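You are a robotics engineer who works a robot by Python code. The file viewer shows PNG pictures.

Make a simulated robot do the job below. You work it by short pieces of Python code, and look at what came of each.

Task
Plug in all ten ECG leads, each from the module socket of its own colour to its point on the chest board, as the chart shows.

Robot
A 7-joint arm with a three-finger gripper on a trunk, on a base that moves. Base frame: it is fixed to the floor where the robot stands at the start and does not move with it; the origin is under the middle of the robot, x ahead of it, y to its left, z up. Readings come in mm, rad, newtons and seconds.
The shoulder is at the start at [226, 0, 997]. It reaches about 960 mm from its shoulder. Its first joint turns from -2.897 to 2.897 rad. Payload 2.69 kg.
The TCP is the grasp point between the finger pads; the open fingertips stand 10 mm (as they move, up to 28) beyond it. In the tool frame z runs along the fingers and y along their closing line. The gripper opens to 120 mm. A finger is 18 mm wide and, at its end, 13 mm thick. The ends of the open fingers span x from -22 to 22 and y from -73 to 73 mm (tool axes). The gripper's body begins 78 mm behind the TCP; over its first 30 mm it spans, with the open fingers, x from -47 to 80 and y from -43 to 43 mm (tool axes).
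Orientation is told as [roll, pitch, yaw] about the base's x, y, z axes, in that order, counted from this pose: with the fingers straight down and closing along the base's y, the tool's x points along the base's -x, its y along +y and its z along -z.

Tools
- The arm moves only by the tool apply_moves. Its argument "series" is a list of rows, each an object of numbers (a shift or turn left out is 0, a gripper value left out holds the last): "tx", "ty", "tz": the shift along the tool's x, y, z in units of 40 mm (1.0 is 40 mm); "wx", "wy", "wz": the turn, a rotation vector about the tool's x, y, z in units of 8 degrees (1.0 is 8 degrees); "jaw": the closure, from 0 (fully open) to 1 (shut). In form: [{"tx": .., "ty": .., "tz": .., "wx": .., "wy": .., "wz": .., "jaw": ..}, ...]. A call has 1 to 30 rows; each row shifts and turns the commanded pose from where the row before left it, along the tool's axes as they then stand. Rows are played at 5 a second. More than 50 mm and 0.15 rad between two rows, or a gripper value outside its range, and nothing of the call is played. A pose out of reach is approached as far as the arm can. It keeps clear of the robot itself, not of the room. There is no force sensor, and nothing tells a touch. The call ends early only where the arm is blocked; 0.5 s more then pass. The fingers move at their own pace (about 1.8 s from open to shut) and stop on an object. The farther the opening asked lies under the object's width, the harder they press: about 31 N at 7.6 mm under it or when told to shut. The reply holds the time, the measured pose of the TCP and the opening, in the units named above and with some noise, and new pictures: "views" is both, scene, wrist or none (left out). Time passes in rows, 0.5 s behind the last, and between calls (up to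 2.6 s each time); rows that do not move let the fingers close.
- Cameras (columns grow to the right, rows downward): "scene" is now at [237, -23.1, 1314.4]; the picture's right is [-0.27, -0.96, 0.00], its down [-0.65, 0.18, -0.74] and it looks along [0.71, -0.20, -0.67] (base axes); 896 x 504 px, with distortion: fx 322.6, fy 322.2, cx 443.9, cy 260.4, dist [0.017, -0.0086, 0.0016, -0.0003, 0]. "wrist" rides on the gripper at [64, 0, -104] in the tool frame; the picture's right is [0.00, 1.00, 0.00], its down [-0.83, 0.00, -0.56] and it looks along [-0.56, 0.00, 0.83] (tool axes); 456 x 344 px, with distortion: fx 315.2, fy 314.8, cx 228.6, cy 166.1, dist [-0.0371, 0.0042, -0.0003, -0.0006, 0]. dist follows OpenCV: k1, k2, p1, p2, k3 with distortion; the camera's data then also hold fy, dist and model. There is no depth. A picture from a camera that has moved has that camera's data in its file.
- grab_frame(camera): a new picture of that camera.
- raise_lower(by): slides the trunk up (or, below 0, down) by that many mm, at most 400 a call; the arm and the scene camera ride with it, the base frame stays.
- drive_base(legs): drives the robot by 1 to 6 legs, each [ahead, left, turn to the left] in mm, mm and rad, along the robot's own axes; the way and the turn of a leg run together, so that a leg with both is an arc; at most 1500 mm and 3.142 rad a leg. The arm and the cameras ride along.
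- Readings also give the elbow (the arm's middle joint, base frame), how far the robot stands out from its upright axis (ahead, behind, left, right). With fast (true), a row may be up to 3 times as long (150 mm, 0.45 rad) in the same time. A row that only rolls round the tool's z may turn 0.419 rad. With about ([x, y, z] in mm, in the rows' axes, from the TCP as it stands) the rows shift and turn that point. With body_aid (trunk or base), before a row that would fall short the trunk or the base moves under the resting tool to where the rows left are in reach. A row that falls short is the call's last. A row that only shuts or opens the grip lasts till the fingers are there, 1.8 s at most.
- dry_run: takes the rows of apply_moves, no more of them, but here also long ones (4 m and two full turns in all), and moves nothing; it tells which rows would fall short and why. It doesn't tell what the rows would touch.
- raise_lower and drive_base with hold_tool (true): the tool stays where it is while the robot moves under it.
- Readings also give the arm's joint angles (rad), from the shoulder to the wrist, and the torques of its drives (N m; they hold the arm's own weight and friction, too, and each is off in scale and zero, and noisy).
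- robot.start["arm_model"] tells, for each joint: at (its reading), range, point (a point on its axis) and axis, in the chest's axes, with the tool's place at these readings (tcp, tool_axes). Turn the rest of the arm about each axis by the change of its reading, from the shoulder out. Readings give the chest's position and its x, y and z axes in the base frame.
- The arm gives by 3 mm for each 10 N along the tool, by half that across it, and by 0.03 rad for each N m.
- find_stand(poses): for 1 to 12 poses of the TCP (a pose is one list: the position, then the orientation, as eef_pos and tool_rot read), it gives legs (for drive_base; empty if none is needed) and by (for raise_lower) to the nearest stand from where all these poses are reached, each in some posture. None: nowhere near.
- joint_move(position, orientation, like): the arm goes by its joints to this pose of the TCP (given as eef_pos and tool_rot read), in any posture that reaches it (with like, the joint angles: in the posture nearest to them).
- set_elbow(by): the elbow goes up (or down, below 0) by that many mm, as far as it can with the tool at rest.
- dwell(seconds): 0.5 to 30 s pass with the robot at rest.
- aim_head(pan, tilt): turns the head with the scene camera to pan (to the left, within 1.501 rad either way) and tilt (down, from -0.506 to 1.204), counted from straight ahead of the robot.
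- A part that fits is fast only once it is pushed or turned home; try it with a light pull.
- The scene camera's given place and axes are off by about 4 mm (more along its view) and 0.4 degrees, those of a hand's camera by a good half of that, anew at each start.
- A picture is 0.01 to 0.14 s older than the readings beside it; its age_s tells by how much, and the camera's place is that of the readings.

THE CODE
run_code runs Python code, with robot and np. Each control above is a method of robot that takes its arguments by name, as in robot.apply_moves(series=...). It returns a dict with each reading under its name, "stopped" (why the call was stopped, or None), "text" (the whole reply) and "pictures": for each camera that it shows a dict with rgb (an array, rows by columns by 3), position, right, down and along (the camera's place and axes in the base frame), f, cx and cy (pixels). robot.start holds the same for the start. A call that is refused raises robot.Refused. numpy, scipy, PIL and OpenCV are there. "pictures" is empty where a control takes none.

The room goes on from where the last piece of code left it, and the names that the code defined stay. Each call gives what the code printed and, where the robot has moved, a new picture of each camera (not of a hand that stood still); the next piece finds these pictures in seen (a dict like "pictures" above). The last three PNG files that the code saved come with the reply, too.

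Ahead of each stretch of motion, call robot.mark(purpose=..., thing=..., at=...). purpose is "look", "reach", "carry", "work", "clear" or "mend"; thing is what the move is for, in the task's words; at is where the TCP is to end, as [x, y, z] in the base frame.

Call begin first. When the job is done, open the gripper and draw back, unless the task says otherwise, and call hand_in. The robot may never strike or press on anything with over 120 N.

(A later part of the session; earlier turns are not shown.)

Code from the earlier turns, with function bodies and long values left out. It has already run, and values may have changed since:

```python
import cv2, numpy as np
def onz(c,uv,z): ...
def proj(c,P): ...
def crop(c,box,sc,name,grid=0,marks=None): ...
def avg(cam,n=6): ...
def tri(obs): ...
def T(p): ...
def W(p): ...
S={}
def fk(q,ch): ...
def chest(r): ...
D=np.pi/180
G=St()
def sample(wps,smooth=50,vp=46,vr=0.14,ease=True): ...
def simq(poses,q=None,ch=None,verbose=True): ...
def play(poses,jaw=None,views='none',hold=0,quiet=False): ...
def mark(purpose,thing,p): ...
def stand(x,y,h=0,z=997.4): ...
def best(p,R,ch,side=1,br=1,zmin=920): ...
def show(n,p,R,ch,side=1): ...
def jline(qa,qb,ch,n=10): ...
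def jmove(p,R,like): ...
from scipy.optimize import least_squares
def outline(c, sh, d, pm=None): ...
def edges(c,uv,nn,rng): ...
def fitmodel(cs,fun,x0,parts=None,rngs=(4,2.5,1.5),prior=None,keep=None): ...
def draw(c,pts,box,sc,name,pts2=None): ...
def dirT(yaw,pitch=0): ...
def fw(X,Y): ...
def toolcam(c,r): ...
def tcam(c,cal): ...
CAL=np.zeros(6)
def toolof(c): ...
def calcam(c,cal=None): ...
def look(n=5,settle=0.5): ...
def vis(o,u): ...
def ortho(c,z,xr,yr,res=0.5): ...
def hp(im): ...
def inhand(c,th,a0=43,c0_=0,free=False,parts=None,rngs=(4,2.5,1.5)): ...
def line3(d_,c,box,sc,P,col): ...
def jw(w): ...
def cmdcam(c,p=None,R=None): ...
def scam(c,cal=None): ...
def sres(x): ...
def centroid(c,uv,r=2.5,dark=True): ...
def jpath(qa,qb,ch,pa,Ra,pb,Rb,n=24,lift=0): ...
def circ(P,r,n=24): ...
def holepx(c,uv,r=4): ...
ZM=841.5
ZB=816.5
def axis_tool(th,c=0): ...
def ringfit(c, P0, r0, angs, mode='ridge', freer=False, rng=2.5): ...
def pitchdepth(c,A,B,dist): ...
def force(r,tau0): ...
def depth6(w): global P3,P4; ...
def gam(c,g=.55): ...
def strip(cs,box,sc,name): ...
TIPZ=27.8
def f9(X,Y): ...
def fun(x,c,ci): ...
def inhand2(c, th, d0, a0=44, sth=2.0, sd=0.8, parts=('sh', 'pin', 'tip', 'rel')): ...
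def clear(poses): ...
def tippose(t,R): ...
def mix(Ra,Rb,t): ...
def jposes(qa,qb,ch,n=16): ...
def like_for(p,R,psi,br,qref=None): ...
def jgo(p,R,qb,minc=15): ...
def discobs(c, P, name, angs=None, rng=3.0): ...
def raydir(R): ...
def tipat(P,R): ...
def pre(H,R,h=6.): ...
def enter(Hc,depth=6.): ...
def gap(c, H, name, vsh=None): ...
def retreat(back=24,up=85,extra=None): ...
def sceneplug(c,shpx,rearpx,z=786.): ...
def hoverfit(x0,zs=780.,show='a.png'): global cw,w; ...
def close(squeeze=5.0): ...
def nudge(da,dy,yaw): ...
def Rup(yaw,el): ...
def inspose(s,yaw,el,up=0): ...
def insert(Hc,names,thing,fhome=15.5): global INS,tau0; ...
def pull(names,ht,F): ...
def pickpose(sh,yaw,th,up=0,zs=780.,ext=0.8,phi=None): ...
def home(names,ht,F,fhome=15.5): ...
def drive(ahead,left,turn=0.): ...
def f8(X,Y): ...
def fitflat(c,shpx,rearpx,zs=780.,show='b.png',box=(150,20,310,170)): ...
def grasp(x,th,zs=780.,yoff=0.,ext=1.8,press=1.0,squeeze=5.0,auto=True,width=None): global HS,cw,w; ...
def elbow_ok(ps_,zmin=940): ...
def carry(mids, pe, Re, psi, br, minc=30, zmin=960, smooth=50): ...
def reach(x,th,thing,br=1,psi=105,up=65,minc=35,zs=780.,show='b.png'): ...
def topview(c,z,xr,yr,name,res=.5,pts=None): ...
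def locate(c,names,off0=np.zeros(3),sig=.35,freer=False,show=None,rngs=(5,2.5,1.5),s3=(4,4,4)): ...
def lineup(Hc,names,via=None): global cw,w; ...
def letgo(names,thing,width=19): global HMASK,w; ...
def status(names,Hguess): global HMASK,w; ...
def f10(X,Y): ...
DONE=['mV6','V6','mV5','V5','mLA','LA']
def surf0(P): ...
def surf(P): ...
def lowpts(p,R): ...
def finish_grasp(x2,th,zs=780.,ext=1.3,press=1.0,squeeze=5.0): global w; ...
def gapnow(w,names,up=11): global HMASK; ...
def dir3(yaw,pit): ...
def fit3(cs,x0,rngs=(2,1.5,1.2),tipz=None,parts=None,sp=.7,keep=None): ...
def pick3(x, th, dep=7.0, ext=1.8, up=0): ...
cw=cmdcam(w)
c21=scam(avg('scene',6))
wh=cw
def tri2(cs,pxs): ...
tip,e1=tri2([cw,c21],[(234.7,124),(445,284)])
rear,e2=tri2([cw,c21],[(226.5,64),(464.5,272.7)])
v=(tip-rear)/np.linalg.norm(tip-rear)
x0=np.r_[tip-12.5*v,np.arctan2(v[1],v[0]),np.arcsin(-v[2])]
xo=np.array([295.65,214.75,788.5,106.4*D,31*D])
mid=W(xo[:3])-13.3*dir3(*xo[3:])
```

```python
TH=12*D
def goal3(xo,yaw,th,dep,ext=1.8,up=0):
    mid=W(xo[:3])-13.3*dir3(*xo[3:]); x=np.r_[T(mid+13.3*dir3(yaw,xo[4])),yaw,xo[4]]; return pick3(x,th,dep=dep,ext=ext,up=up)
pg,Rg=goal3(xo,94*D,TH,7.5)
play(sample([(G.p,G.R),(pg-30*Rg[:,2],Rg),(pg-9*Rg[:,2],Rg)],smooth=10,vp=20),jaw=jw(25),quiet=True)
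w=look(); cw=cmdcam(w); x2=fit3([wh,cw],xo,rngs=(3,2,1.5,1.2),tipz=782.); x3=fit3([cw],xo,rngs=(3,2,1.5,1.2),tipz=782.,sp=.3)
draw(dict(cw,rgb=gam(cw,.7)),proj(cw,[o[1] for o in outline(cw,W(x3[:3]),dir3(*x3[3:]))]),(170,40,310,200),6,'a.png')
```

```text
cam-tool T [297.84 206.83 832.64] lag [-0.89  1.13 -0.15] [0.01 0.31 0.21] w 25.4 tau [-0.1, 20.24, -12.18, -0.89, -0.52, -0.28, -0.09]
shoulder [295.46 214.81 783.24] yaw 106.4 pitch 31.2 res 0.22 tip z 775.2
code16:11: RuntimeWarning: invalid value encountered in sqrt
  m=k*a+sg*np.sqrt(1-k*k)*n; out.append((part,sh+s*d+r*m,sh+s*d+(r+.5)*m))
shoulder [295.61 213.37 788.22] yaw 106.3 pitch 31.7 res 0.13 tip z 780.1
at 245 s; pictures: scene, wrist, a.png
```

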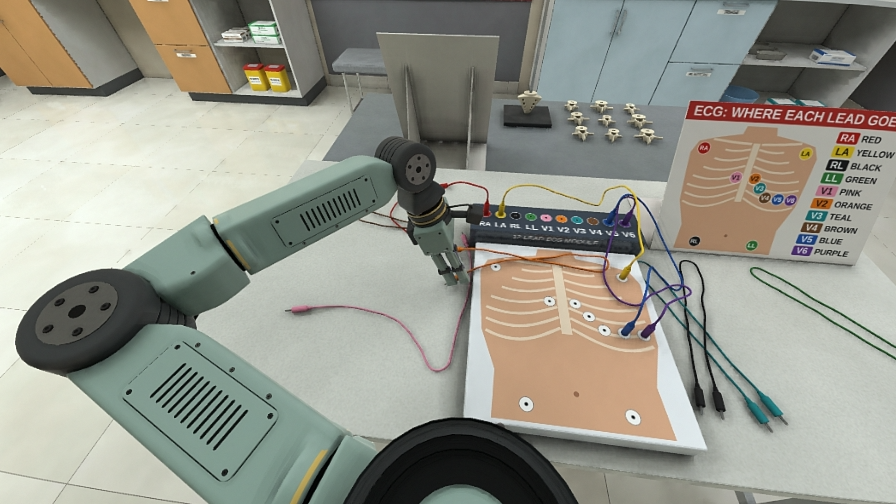

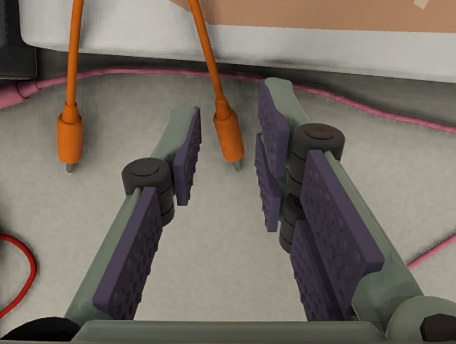

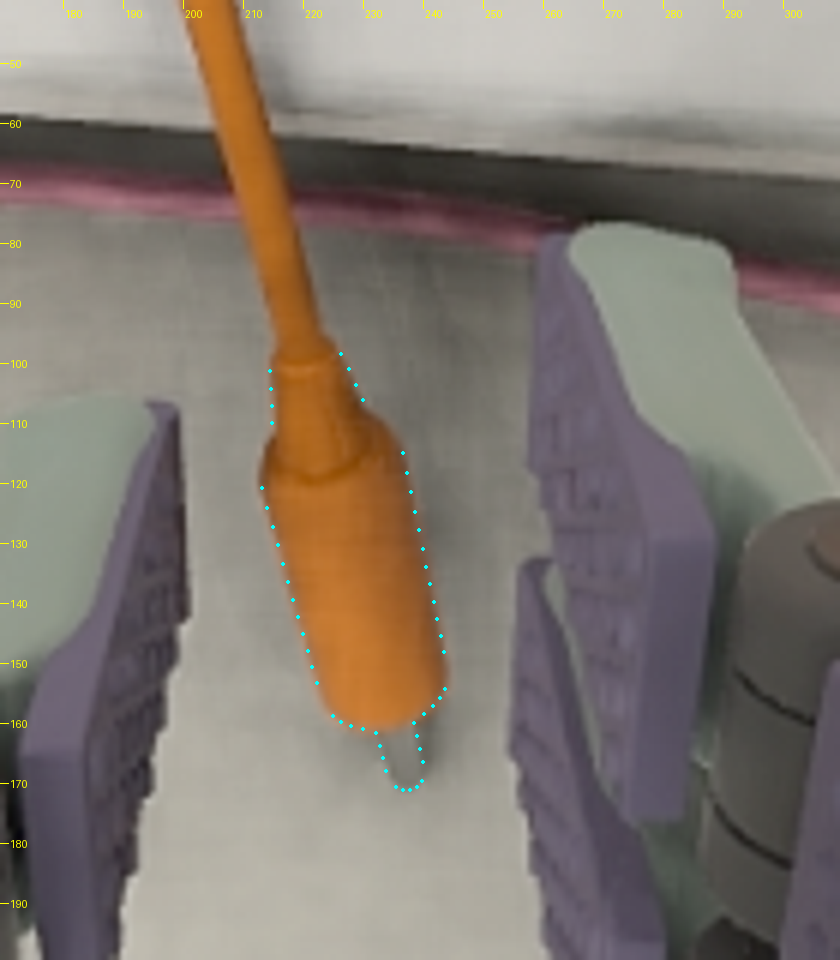

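```python
print([T(onz(cw,u,z)).round(1) for u,z in (((280,61),ZB),((280,68),780))])
pg,Rg=goal3(x3,94*D,TH,7.5,ext=1.8); tau0=np.array(G.r['joint torques']); print(T(pg+Rg@[22,12,28]).round(1),T(pg+Rg@[22,24,28]).round(1))
play([(pg-3.5*Rg[:,2],Rg),(pg,Rg)],quiet=True); w=look(); cw=cmdcam(w); print('F',force(G.r,tau0).round(1))
x4=fit3([cw],x3,rngs=(3,2,1.5,1.2),tipz=782.,sp=.3)
mid=G.R.T@(W(x4[:3])-13.3*dir3(*x4[3:])-G.p); dd=np.array([-np.cos(TH),0,np.sin(TH)]); print('mid',mid,'ext',(mid-[22,0,TIPZ])@dd+13.3-44*np.cos(TH))
draw(dict(cw,rgb=gam(cw,.7)),proj(cw,[o[1] for o in outline(cw,W(x4[:3]),dir3(*x4[3:]))]),(170,40,310,200),6,'a.png')
```

```text
[array([280.3, 167.3, 816.5]), array([274.4, 168. , 780. ])]
[289.  170.9 805.2] [277.  170.1 805.2]
cam-tool T [300.12 202.86 827.47] lag [1.29 1.02 3.31] [0.14 0.24 0.21] w 25.4 tau [0.17, 19.8, -12.07, -0.99, -0.45, -0.24, -0.13]
F [-0.1 -0.   0.7]
shoulder [295.41 213.12 788.27] yaw 106.4 pitch 32.4 res 0.08 tip z 780.0
mid [-10.196   0.229  26.906] ext 1.5680335122192162
at 247 s; pictures: scene, wrist, a.png
```

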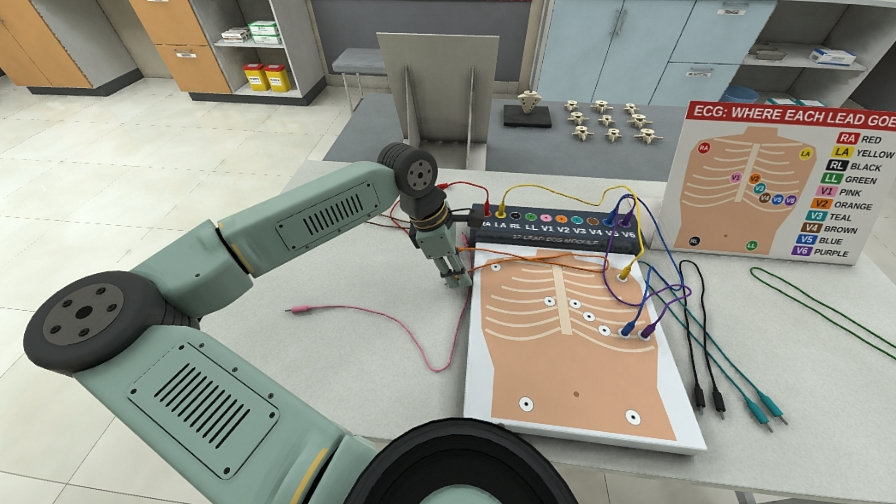

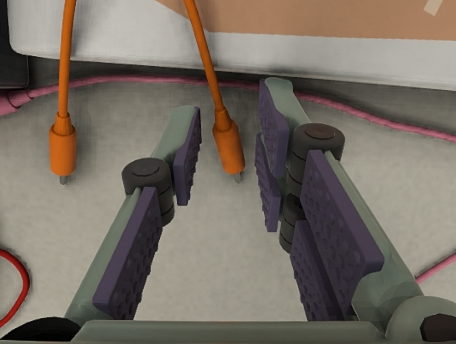

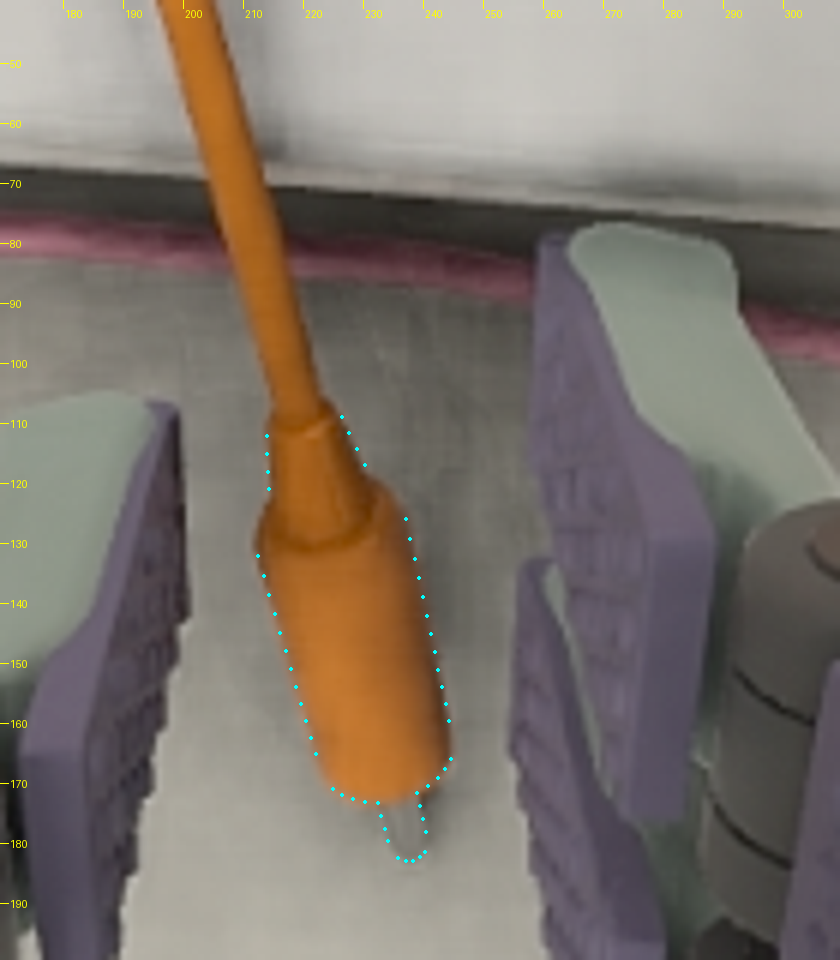

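```python
pg,Rg=goal3(x4,94*D,TH,9.5,ext=1.7); print(T(pg+Rg@[22,24,28]).round(1))
play([(pg,Rg)],quiet=True); ok=close(); w=look(4); print('F',force(G.r,tau0).round(1))
HS=inhand2(w,TH+1*D,9.5,sd=1.,sth=2.); t=tcam(w,CAL)
draw(dict(t,rgb=gam(w,.7)),proj(t,[o[1] for o in outline(t,HS['sh'],HS['d'])]),(180,70,280,200),6,'a.png')
```

```text
[276.8 169.  804. ]
width 12.0
cam-tool T [301.41 200.97 823.65] lag [ 2.74 -0.04  1.04] [0.03 0.22 0.29] w 12.0 tau [-0.11, 19.33, -12.15, -0.55, -0.52, -0.22, -0.11]
F [0.3 0.2 0.7]
a 48.18 (corner 43.04) y -0.54 yaw -1.54 th 12.0 d 8.45 res 0.14 tip [-40.266  -0.912  32.352]
at 250 s; pictures: scene, wrist, a.png
```

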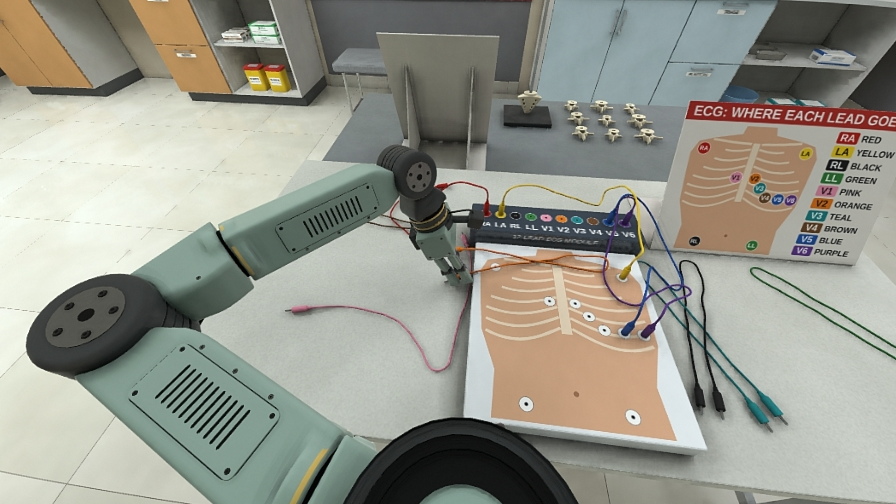

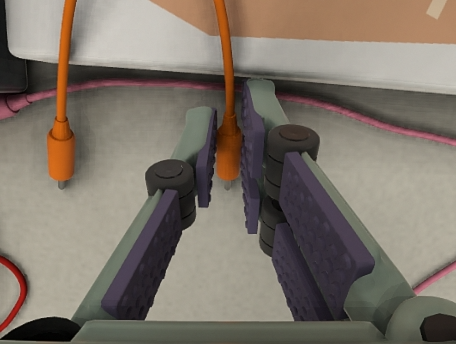

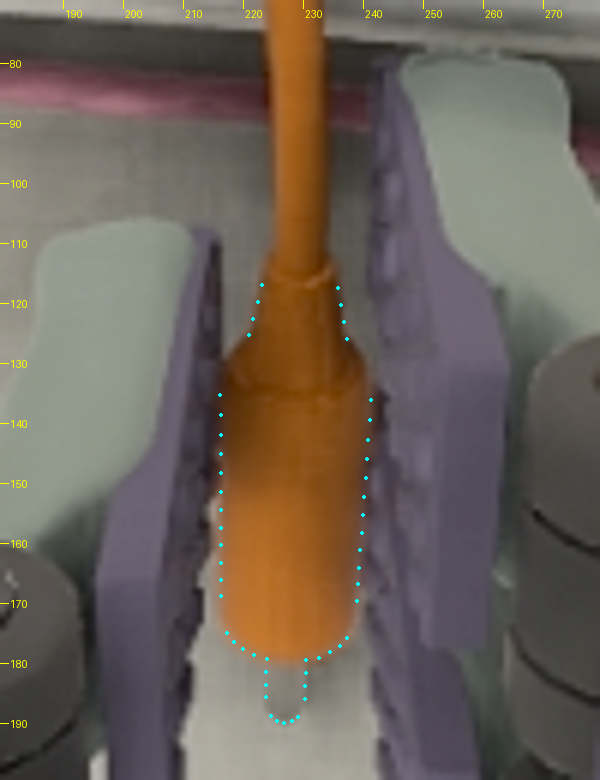

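```python
ch=chest(G.r); pe,Re=inspose(S['mV2'],-25*D,13.5*D,55); qb=like_for(pe,Re,105,-1); print(qb)
p1=G.p-30*G.R[:,2]; p2=G.p-60*G.R[:,2]+[0,0,45]
ps_=sample([(G.p,G.R),(p1,G.R),(p2,G.R)],smooth=20,vp=35); q=simq(ps_); jline(q,qb,ch); print(clear(jposes(q,qb,ch)))
```

```text
[-0.935  1.813  1.671  2.321 -0.228 -0.9    1.425]
ok 5 q [-1.347  1.767  1.296  1.989  1.022  1.486  0.793] psi 91 min margin 0.4 min elbow z 1032
0.0 [298. 212. 898.] [ 0.02 -0.35 -0.94] [ 0.07 -0.94  0.35] wrist [ 292.  304. 1145.]
0.1 [309. 133. 909.] [ 0.06 -0.55 -0.83] [-0.02 -0.84  0.55] wrist [ 294.  278. 1129.]
0.2 [317.  64. 932.] [ 0.09 -0.72 -0.69] [-0.08 -0.7   0.71] wrist [ 294.  254. 1113.]
0.3 [327.   8. 960.] [ 0.13 -0.84 -0.52] [-0.1  -0.54  0.84] wrist [ 293.  230. 1098.]
0.4 [341. -34. 988.] [ 0.2  -0.91 -0.36] [-0.09 -0.38  0.92] wrist [ 289.  207. 1083.]
0.5 [ 361.  -60. 1010.] [ 0.3  -0.93 -0.22] [-0.06 -0.24  0.97] wrist [ 283.  185. 1068.]
0.6 [ 386.  -74. 1023.] [ 0.42 -0.9  -0.11] [-0.03 -0.14  0.99] wrist [ 275.  164. 1053.]
0.7 [ 412.  -74. 1021.] [ 0.55 -0.83 -0.07] [ 0.02 -0.07  1.  ] wrist [ 266.  144. 1038.]
0.8 [ 437.  -64. 1005.] [ 0.69 -0.72 -0.07] [ 0.08 -0.03  1.  ] wrist [ 256.  126. 1024.]
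0.9 [455. -43. 975.] [ 0.8  -0.58 -0.14] [ 0.14 -0.04  0.99] wrist [ 243.  109. 1011.]
1.0 [462. -14. 937.] [ 0.88 -0.41 -0.23] [ 0.22 -0.07  0.97] wrist [230.  94. 998.]
58.3
at 250 s; pictures: none, as the robot has not moved
```

```python
mark('carry','orange lead, module end',inspose(S['mV2'],-25*D,13.5*D,0)[0])
play(ps_); wl=calcam(avg('wrist',4)); HS=inhand2(wl,TH+.5*D,9.3,a0=47,sd=.6,sth=1.5)
pe,Re=inspose(S['mV2'],-25*D,13.5*D,55); qb=like_for(pe,Re,105,-1)
ok=jgo(pe,Re,qb,25); print(ok)
```

```text
t 251.3 T [297.7 220.8 925.9] err [ 0.5  -1.06  2.05] [0.03 0.06 0.01] w 12.0 q [-1.34, 1.754, 1.281, 1.984, 1.03, 1.506, 0.785] tau [-0.57, 18.85, -11.65, -1.68, -0.4, -0.33, -0.13] elbow [   1.  505. 1072.]
a 47.29 (corner 42.99) y -0.54 yaw -1.59 th 12.3 d 9.43 res 0.10 tip [-39.58   -0.918  31.549]
refused it found no way there; nothing moved
False
at 251 s; pictures: scene, wrist
```

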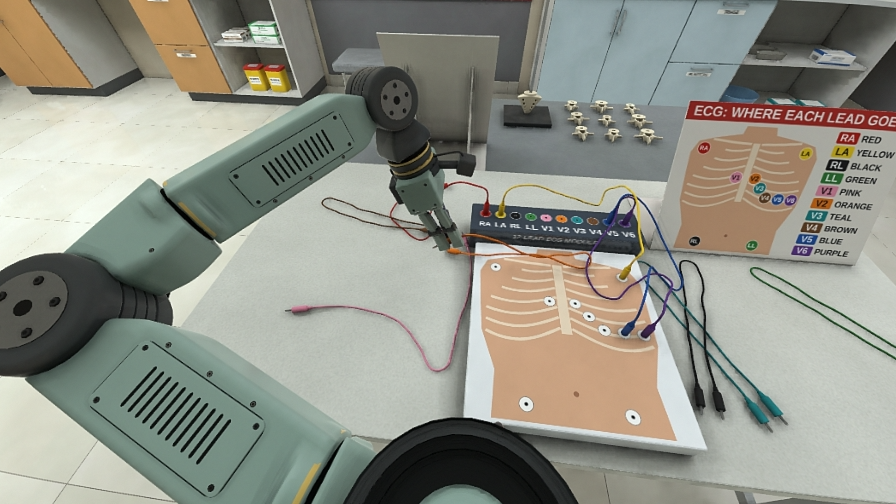

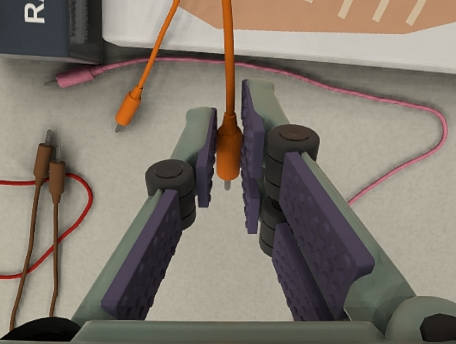

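```python
ch=chest(G.r); qa=np.array(G.r['joint angles']); jp=jposes(qa,qb,ch,n=20)
mids=[(jp[k][0]-[0,0,dz],jp[k][1]) for k,dz in ((3,0),(6,5),(9,20))]
ok=carry(mids,pe,Re,105,-1); print(ok)
if ok:
    names=['mV2','mV1','mV3','mLL']; w=look(); cw=cmdcam(w); Hc,_=locate(cw,names,np.zeros(3),show='b.png')
```

```text
ok 9 q [-1.073  1.333  1.259  2.146  1.183  0.732  0.563] psi 69 min margin 0.42 min elbow z 922
mid bad
False
at 251 s; pictures: none, as the robot has not moved
```

```python
def jsplit(pe,Re,qb,minc=25,dz=0,fr=(.5,.4,.33)):
    # a joint move; where it is refused as too long, the same joint line in two or three pieces
    for n in range(3):
        qa=np.array(G.r['joint angles']); ch=chest(G.r)
        if clear(jposes(qa,qb,ch))<minc: print('low',clear(jposes(qa,qb,ch))); return False
        if jgo(pe,Re,qb,minc): return True
        for t in fr:
            qm=qa+(qb-qa)*t; p,R=fk(qm,ch)[:2]
            if jgo(p-[0,0,dz],R,qm,minc): break
        else: return False
    return False
ok=jsplit(pe,Re,qb); print(ok)
if ok:
    names=['mV2','mV1','mV3','mLL']; w=look(); cw=cmdcam(w); Hc,_=locate(cw,names,np.zeros(3),show='b.png')
```

```text
refused it found no way there; nothing moved
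t 253.4 T [ 352.6  -36.2 1018.4] err [ 1.33 -0.06 -0.11] [0.2  0.13 0.2 ] w 12.0 q [-1.138, 1.784, 1.473, 2.152, 0.419, 0.305, 1.084] stopped None
t 255.9 T [438.4  -3.4 942.4] err [ 0.2  -0.65  0.04] [ 0.01 -0.09  0.14] w 12.0 q [-0.934, 1.806, 1.676, 2.323, -0.22, -0.906, 1.424] stopped None
True
cam-tool T [436.88  -2.69 942.51] lag [-1.28  0.06  0.15] [-0.2  -0.05  0.1 ] w 12.0 tau [-0.11, 18.83, -12.23, -0.79, 1.96, -0.04, -0.12]
shift [-0.42 -0.35 -0.16] pts [48, 30, 0, 0] own 0.13 res 0.07
at 256 s; pictures: scene, wrist, b.png
```

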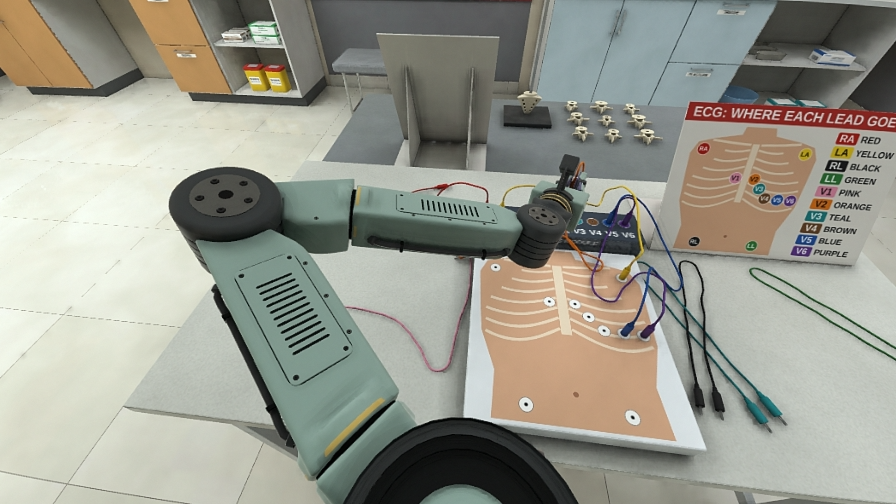

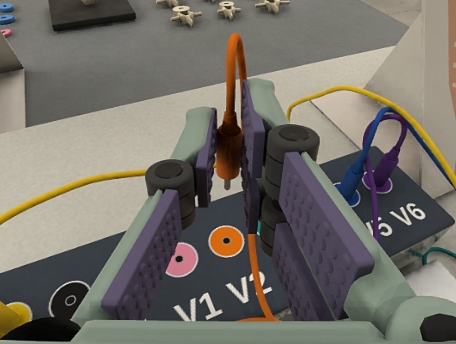

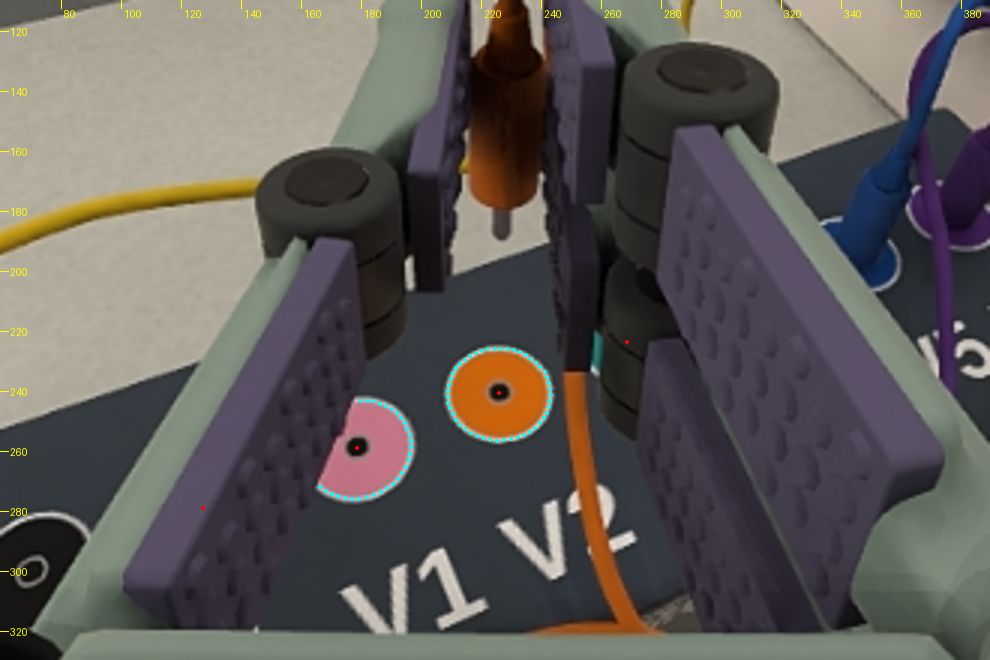

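```python
names=['mV2','mV1','mLL','mRL']; Hc=lineup(Hc,names)
```

```text
cam-tool T [432.53  -0.19 892.85] lag [ 0.07  0.5  -0.36] [-0.14 -0.03  0.21] w 12.0 tau [0.24, 18.88, -12.37, 0.03, 2.0, -0.09, -0.12]
shift [-0.75 -0.52  0.21] pts [10, 0, 32, 48] own 0.31 res 0.05
hole-tip [ 4.63 -2.57 -5.63]
at 259 s; pictures: scene, wrist, b.png
```

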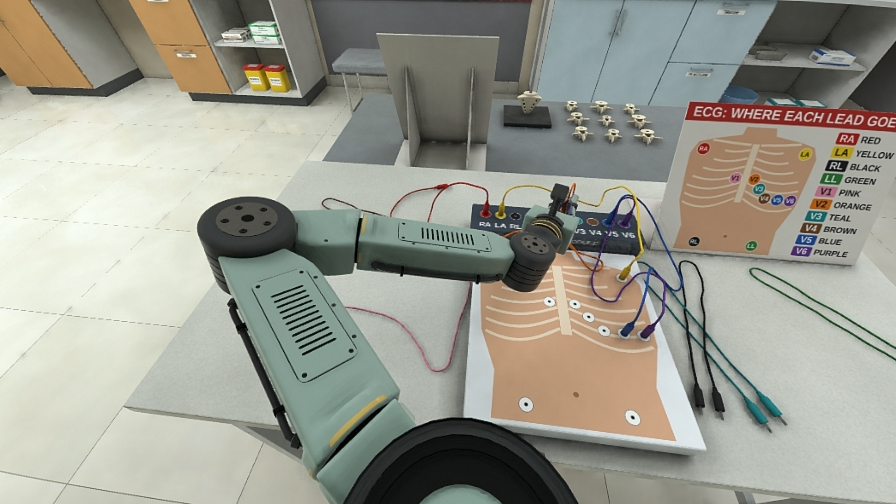

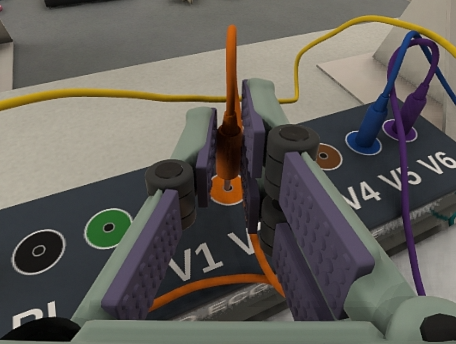

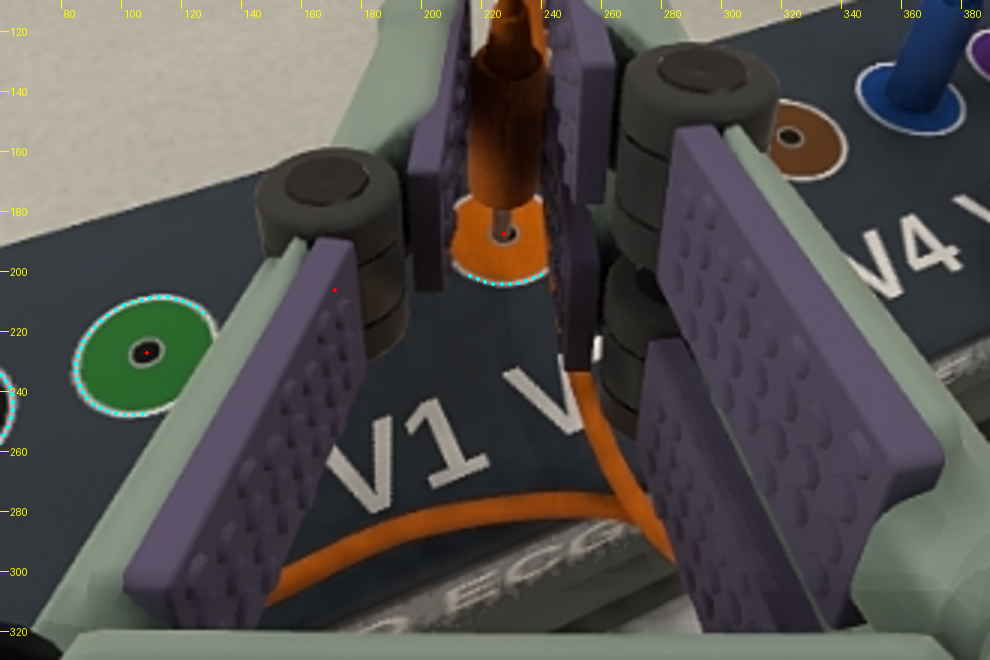

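```python
ok=insert(Hc,names,'orange lead, module end'); print(ok)
if ok: letgo(names,'orange lead, module end'); DONE.append('mV2')
strip(INS,(200,100,260,205),5,'a.png')
```

```text
cam-tool T [436.44  -2.27 880.53] lag [-0.82  1.07 -0.05] [-0.24 -0.26  0.24] w 12.0 tau [0.32, 17.79, -10.89, 0.54, 1.2, 0.05, -0.2]
shift [-1.54  0.83 -0.53] pts [10, 0, 47, 33] own 0.09 res 0.07
   hole-tip [-0.05  0.41  6.18] F [ 1.3 -0.4  3.1]
lean [-1.1  0.5]
cam-tool T [436.25  -2.81 872.85] lag [-0.44  0.27  5.32] [-0.49 -1.1   0.29] w 12.0 tau [0.82, 15.16, -4.22, 1.12, -1.69, 0.29, -0.18]
shift [-1.06  0.01 -0.43] pts [8, 4, 48, 28] own 0.17 res 0.07
   hole-tip [-0.07  0.34 13.62] F [ 3.6 -1.8 15.4]
cam-tool T [436.91  -4.36 873.53] lag [ 0.22 -1.29  0.16] [-0.25 -0.11  0.2 ] w 12.0 tau [-0.12, 19.57, -11.98, 0.23, 1.71, -0.13, -0.08]
shift [-0.76 -1.53 -0.19] pts [8, 4, 48, 28] own 0.16 res 0.07
   hole-tip [ 0.36  0.15 13.55] F [ 1.3 -1.   0.5]
cam-tool T [437.39  -2.45 873.49] lag [ 0.71  0.63 -1.14] [-0.12  0.08  0.12] w 12.0 tau [-0.21, 20.87, -14.86, 0.39, 2.9, -0.24, -0.18]
shift [-0.36  0.42 -0.31] pts [8, 4, 48, 29] own 0.21 res 0.06
   hole-tip [ 0.39  0.17 13.57] F [ 1.7 -1.  -5.2]
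pull -5.2 gave 0.06
True
cam-tool T [436.68  -2.93 873.89] lag [-0.01  0.15 -0.74] [-0.12  0.08  0.14] w 18.8 tau [-0.06, 19.1, -12.34, 0.22, 1.93, -0.13, -0.15]
shift [-1.03  0.04 -0.95] pts [34, 0, 48, 29] own 0.06 res 0.06
gap 0.37
at 267 s; pictures: scene, wrist, a.png
```

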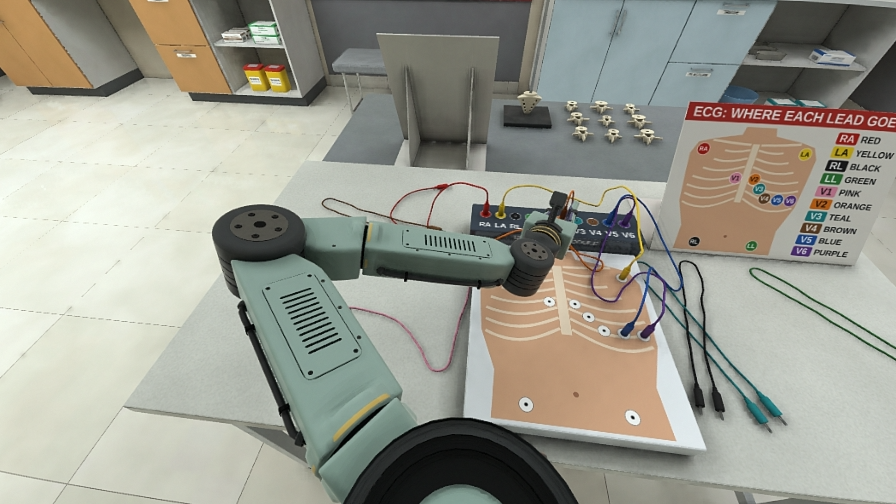

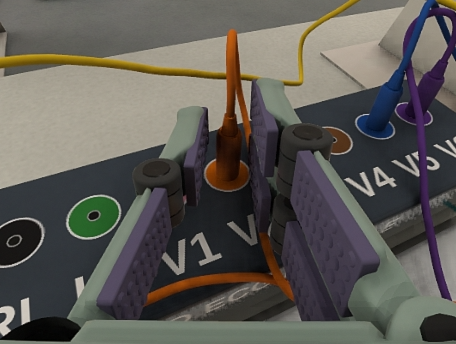

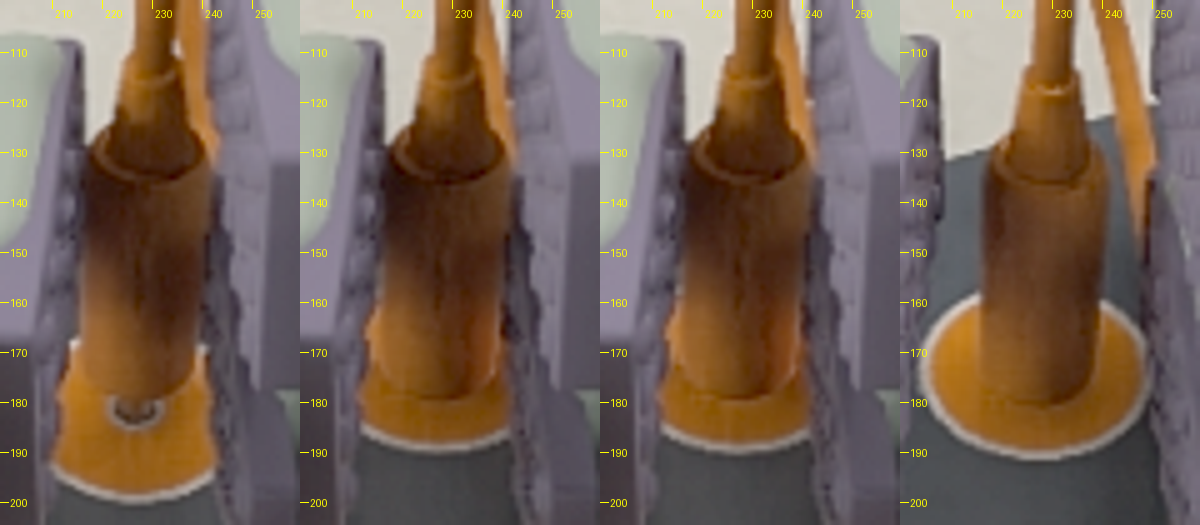

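```python
retreat(back=24,up=85); c22=scam(avg('scene',6)); w=look(4,0)
crop(c22,(380,170,700,360),4,'a.png',grid=20)
cl=wl; print(T(onz(cl,(119,132),782)),T(onz(cl,(137,86),810)))
```

```text
cam-tool T [398.22  13.31 968.31] lag [-1.45 -0.88 -1.12] [-0.06  0.11  0.08] w 18.8 tau [0.51, 16.05, -10.98, -1.37, 1.94, -0.21, -0.17]
[388.126 238.36  782.   ] [365.504 199.402 810.   ]
at 269 s; pictures: scene, wrist, a.png
```

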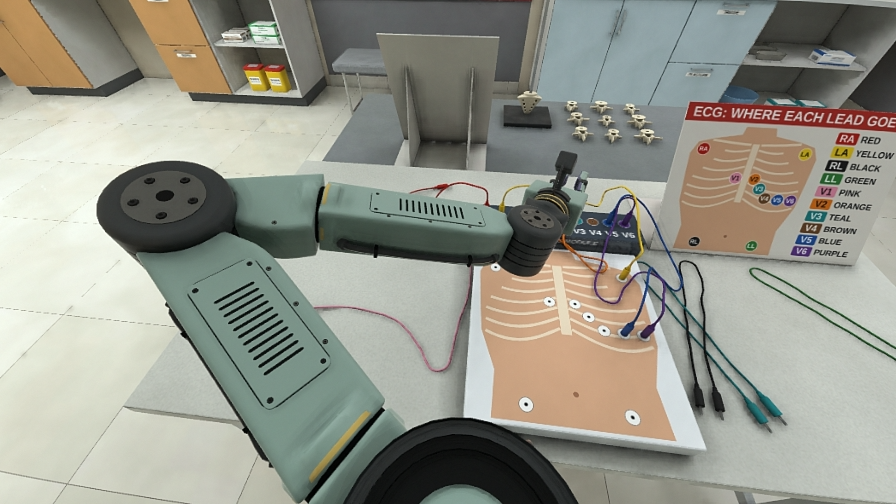

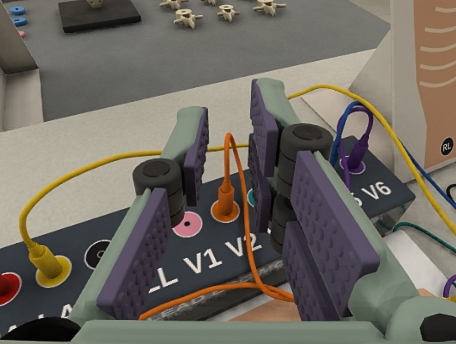

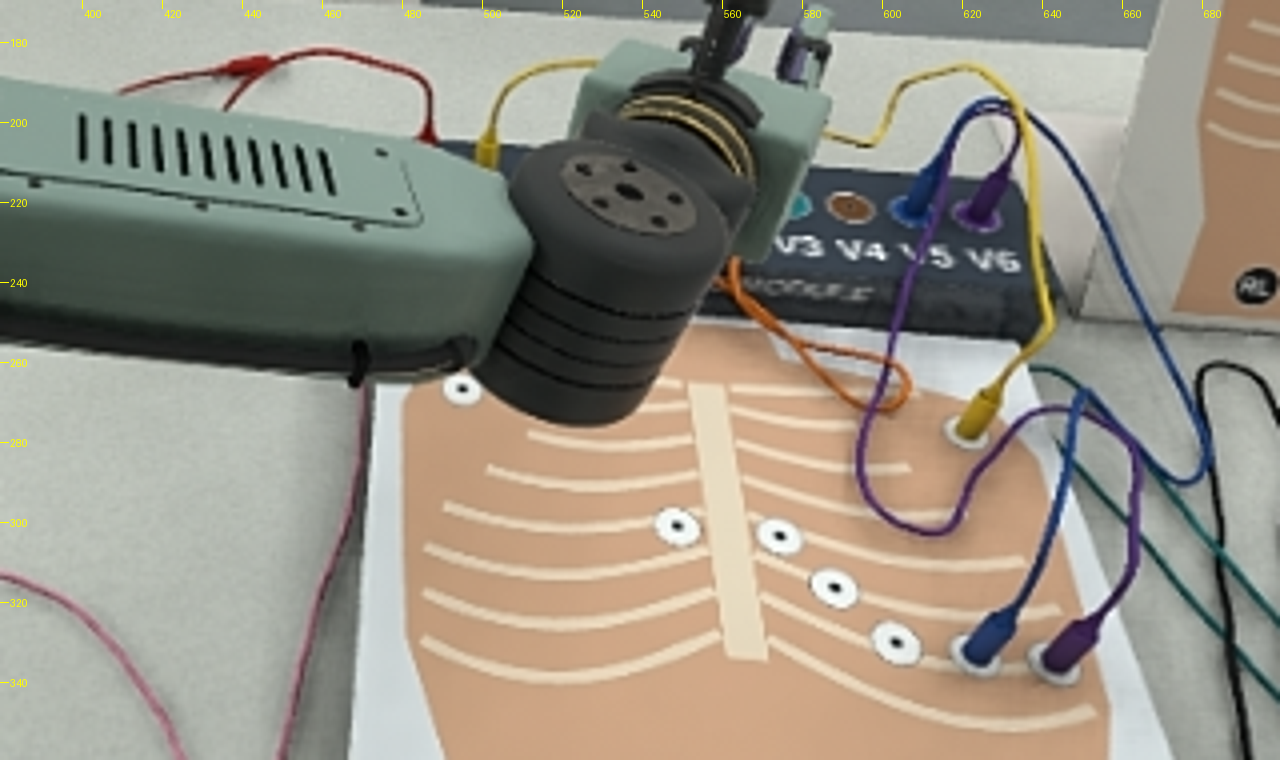

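```python
xo=np.array([378,222,789,72*D,27*D]); TH=13*D; pp,Rp=pick3(xo,TH,up=85); ch=chest(G.r); show('hover',pp,Rp,ch)
qb=like_for(pp,Rp,90,1); jline(np.array(G.r['joint angles']),qb,ch,5)
mark('reach','orange lead, board end',pick3(xo,TH)[0]); ok=jgo(pp,Rp,qb,30)
if ok:
    w=look(); cw=cmdcam(w); c23=scam(avg('scene',6)); wh=cw
    draw(cw,proj(cw,[o[1] for o in outline(cw,W(xo[:3]),dir3(*xo[3:]))]),(100,0,360,200),4,'a.png')
    crop(c23,(420,190,640,330),5,'b.png',grid=20)
```

```text
hover       psi 95 [-1.07  1.81  1.44  1.65  1.09  1.61  1.26] m 0.36 ez 1086 | psi 95 [-1.07  1.81  1.44  1.65 -2.05 -1.61 -1.88] m 0.36 ez 1086 |
0.0 [424.   2. 961.] [ 0.88 -0.41 -0.24] [ 0.23 -0.07  0.97] wrist [ 192.  110. 1024.]
0.2 [ 420.  -69. 1028.] [ 0.67 -0.74 -0.07] [-0.01 -0.1   1.  ] wrist [ 244.  126. 1046.]
0.4 [ 391.  -89. 1034.] [ 0.38 -0.92 -0.13] [-0.21 -0.23  0.95] wrist [ 292.  152. 1070.]
0.6 [376. -48. 982.] [ 0.16 -0.89 -0.42] [-0.36 -0.45  0.82] wrist [ 334.  187. 1094.]
0.8 [381.  62. 915.] [ 0.05 -0.64 -0.77] [-0.4  -0.71  0.58] wrist [ 369.  231. 1116.]
1.0 [378. 221. 880.] [-0.07 -0.23 -0.97] [-0.3  -0.92  0.24] wrist [ 397.  282. 1136.]
t 272.6 T [379.7 226.8 907. ] err [-0.   -0.58 -0.17] [-0.18 -0.24  0.21] w 18.8 q [-1.065, 1.742, 1.37, 1.653, 1.148, 1.669, 1.225] stopped None
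cam-tool T [380.49 229.43 906.55] lag [ 0.75  2.05 -0.62] [-0.14 -0.16  0.36] w 18.8 tau [-0.05, 24.7, -12.22, -1.02, -0.49, -0.05, -0.14]
at 273 s; pictures: scene, wrist, a.png, b.png
```

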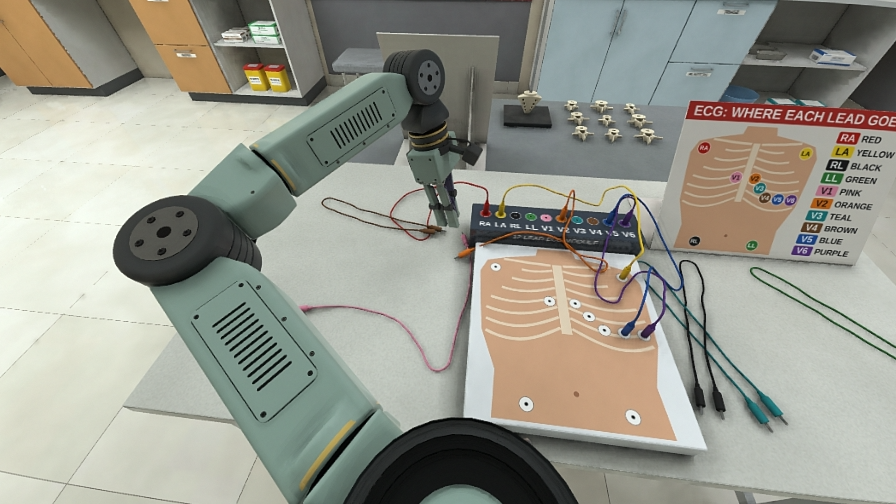

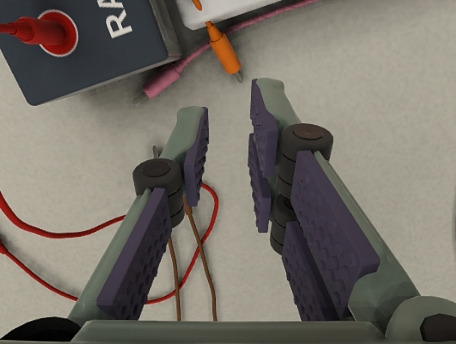

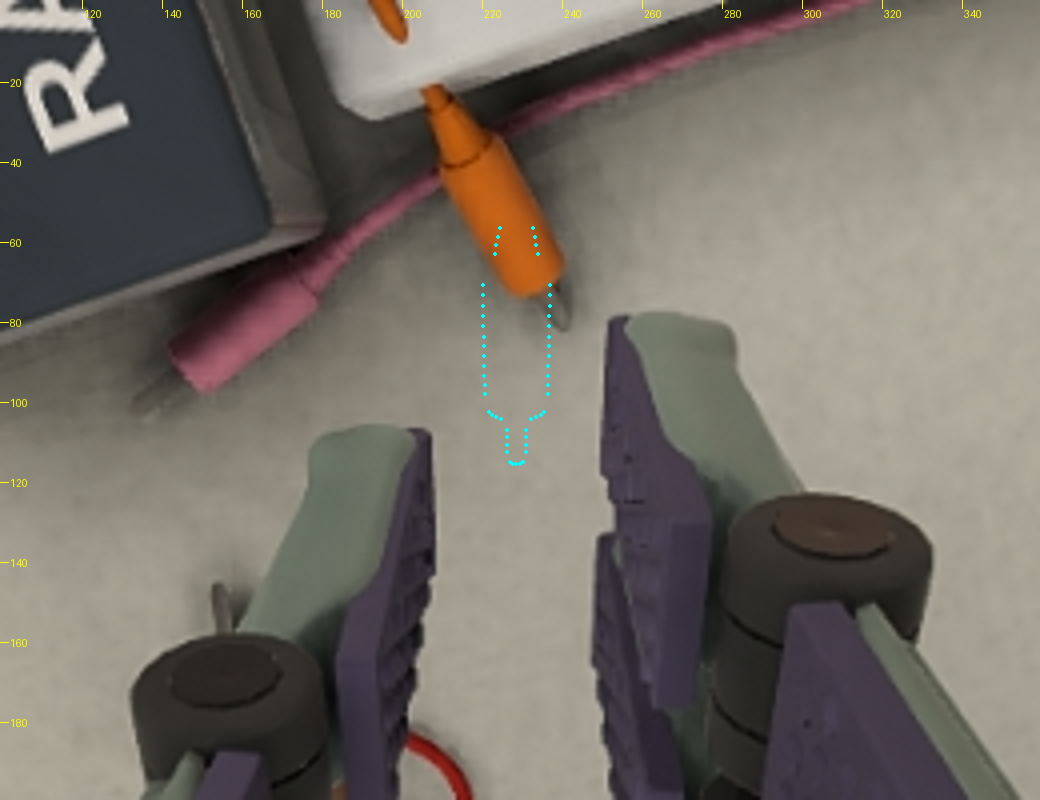

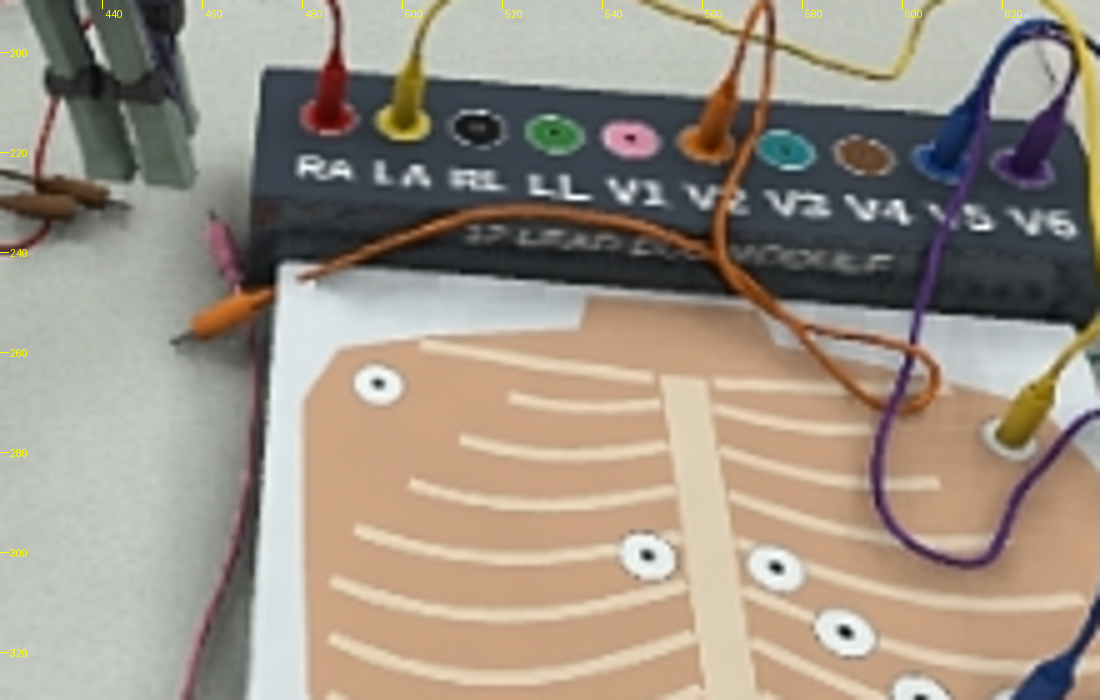

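```python
tip,e1=tri2([cw,c23],[(240,80.5),(454.5,258)]) ; rear,e2=tri2([cw,c23],[(208.5,25),(471.5,248.8)])
print(tip,e1,rear,e2,np.linalg.norm(tip-rear))
v=(tip-rear)/np.linalg.norm(tip-rear); x0=np.r_[tip-12.5*v,np.arctan2(v[1],v[0]),np.arcsin(-v[2])]
xo=fit3([cw,c23],x0,rngs=(3,2,1.5,1.2))
xw=fit3([cw],xo,rngs=(2,1.5,1.2),tipz=782.,sp=.3)
draw(cw,proj(cw,[o[1] for o in outline(cw,W(xw[:3]),dir3(*xw[3:]))]),(170,0,270,100),8,'a.png')
for u in [(225,19),(260,8),(192,29),(180,12)]: print(T(onz(cw,u,ZB)).round(1),T(onz(cw,u,790)).round(1))
print('pink',T(onz(cw,(146,92),786)),T(onz(cw,(175,69),786)),'module corner',T(onz(cw,(167,56),ZM)))
```

```text
[365.761 211.771 782.823] [0.05 0.16 0.5  0.08] [374.576 171.386 808.276] [ 0.34  0.74  2.96 -0.11] 48.54294397247518
shoulder [367.95 200.8  794.78] yaw 101.4 pitch 28.8 res 0.25 tip z 787.1
shoulder [367.89 201.36 787.46] yaw 101.4 pitch 27.9 res 0.10 tip z 780.0
[363.9 171.6 816.5] [363.3 169.1 790. ]
[342.2 172.2 816.5] [338.9 169.8 790. ]
[384.6 170.7 816.5] [386.8 168.1 790. ]
[388.2 159.6 816.5] [390.8 155.6 790. ]
pink [434.32  197.684 786.   ] [407.992 189.108 786.   ] module corner [400.291 181.752 841.5  ]
at 273 s; pictures: a.png
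```

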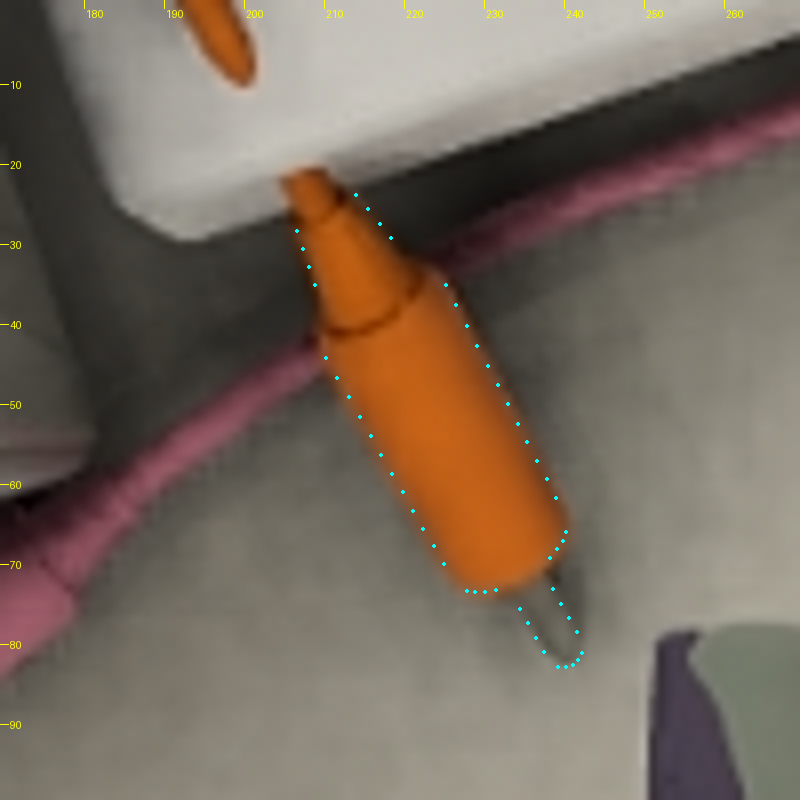

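```python
xo=xw.copy(); TH=13*D; pg,Rg=goal3(xo,99*D,TH,6.,ext=-16.5)
print([T(pg+Rg@np.array(v)).round(1) for v in ([22,10,28],[22,23,28],[-22,10,28],[9,-23,28],[9,-38,-8])])
play(sample([(G.p,G.R),(pg-35*Rg[:,2],Rg),(pg-12*Rg[:,2],Rg)],smooth=12,vp=22,vr=.12),jaw=jw(19),quiet=True)
w=look(); cw=cmdcam(w); x3=fit3([cw],xo,rngs=(4,2.5,1.5,1.2),tipz=782.,sp=.3)
draw(dict(cw,rgb=gam(cw,.7)),proj(cw,[o[1] for o in outline(cw,W(x3[:3]),dir3(*x3[3:]))]),(160,30,310,190),6,'a.png')
```

```text
[array([362.6, 174. , 794.3]), array([349.8, 172. , 794.3]), array([355.9, 216. , 783. ]), array([393.2, 191.6, 791. ]), array([406.6, 203.1, 825.7])]
cam-tool T [367.62 207.5  827.98] lag [0.08 0.77 0.68] [ 0.03 -0.01  0.01] w 18.8 tau [-0.14, 22.52, -12.57, -0.78, -0.36, -0.24, -0.11]
shoulder [369.46 201.32 788.03] yaw 102.1 pitch 30.5 res 0.14 tip z 780.1
at 276 s; pictures: scene, wrist, a.png
```

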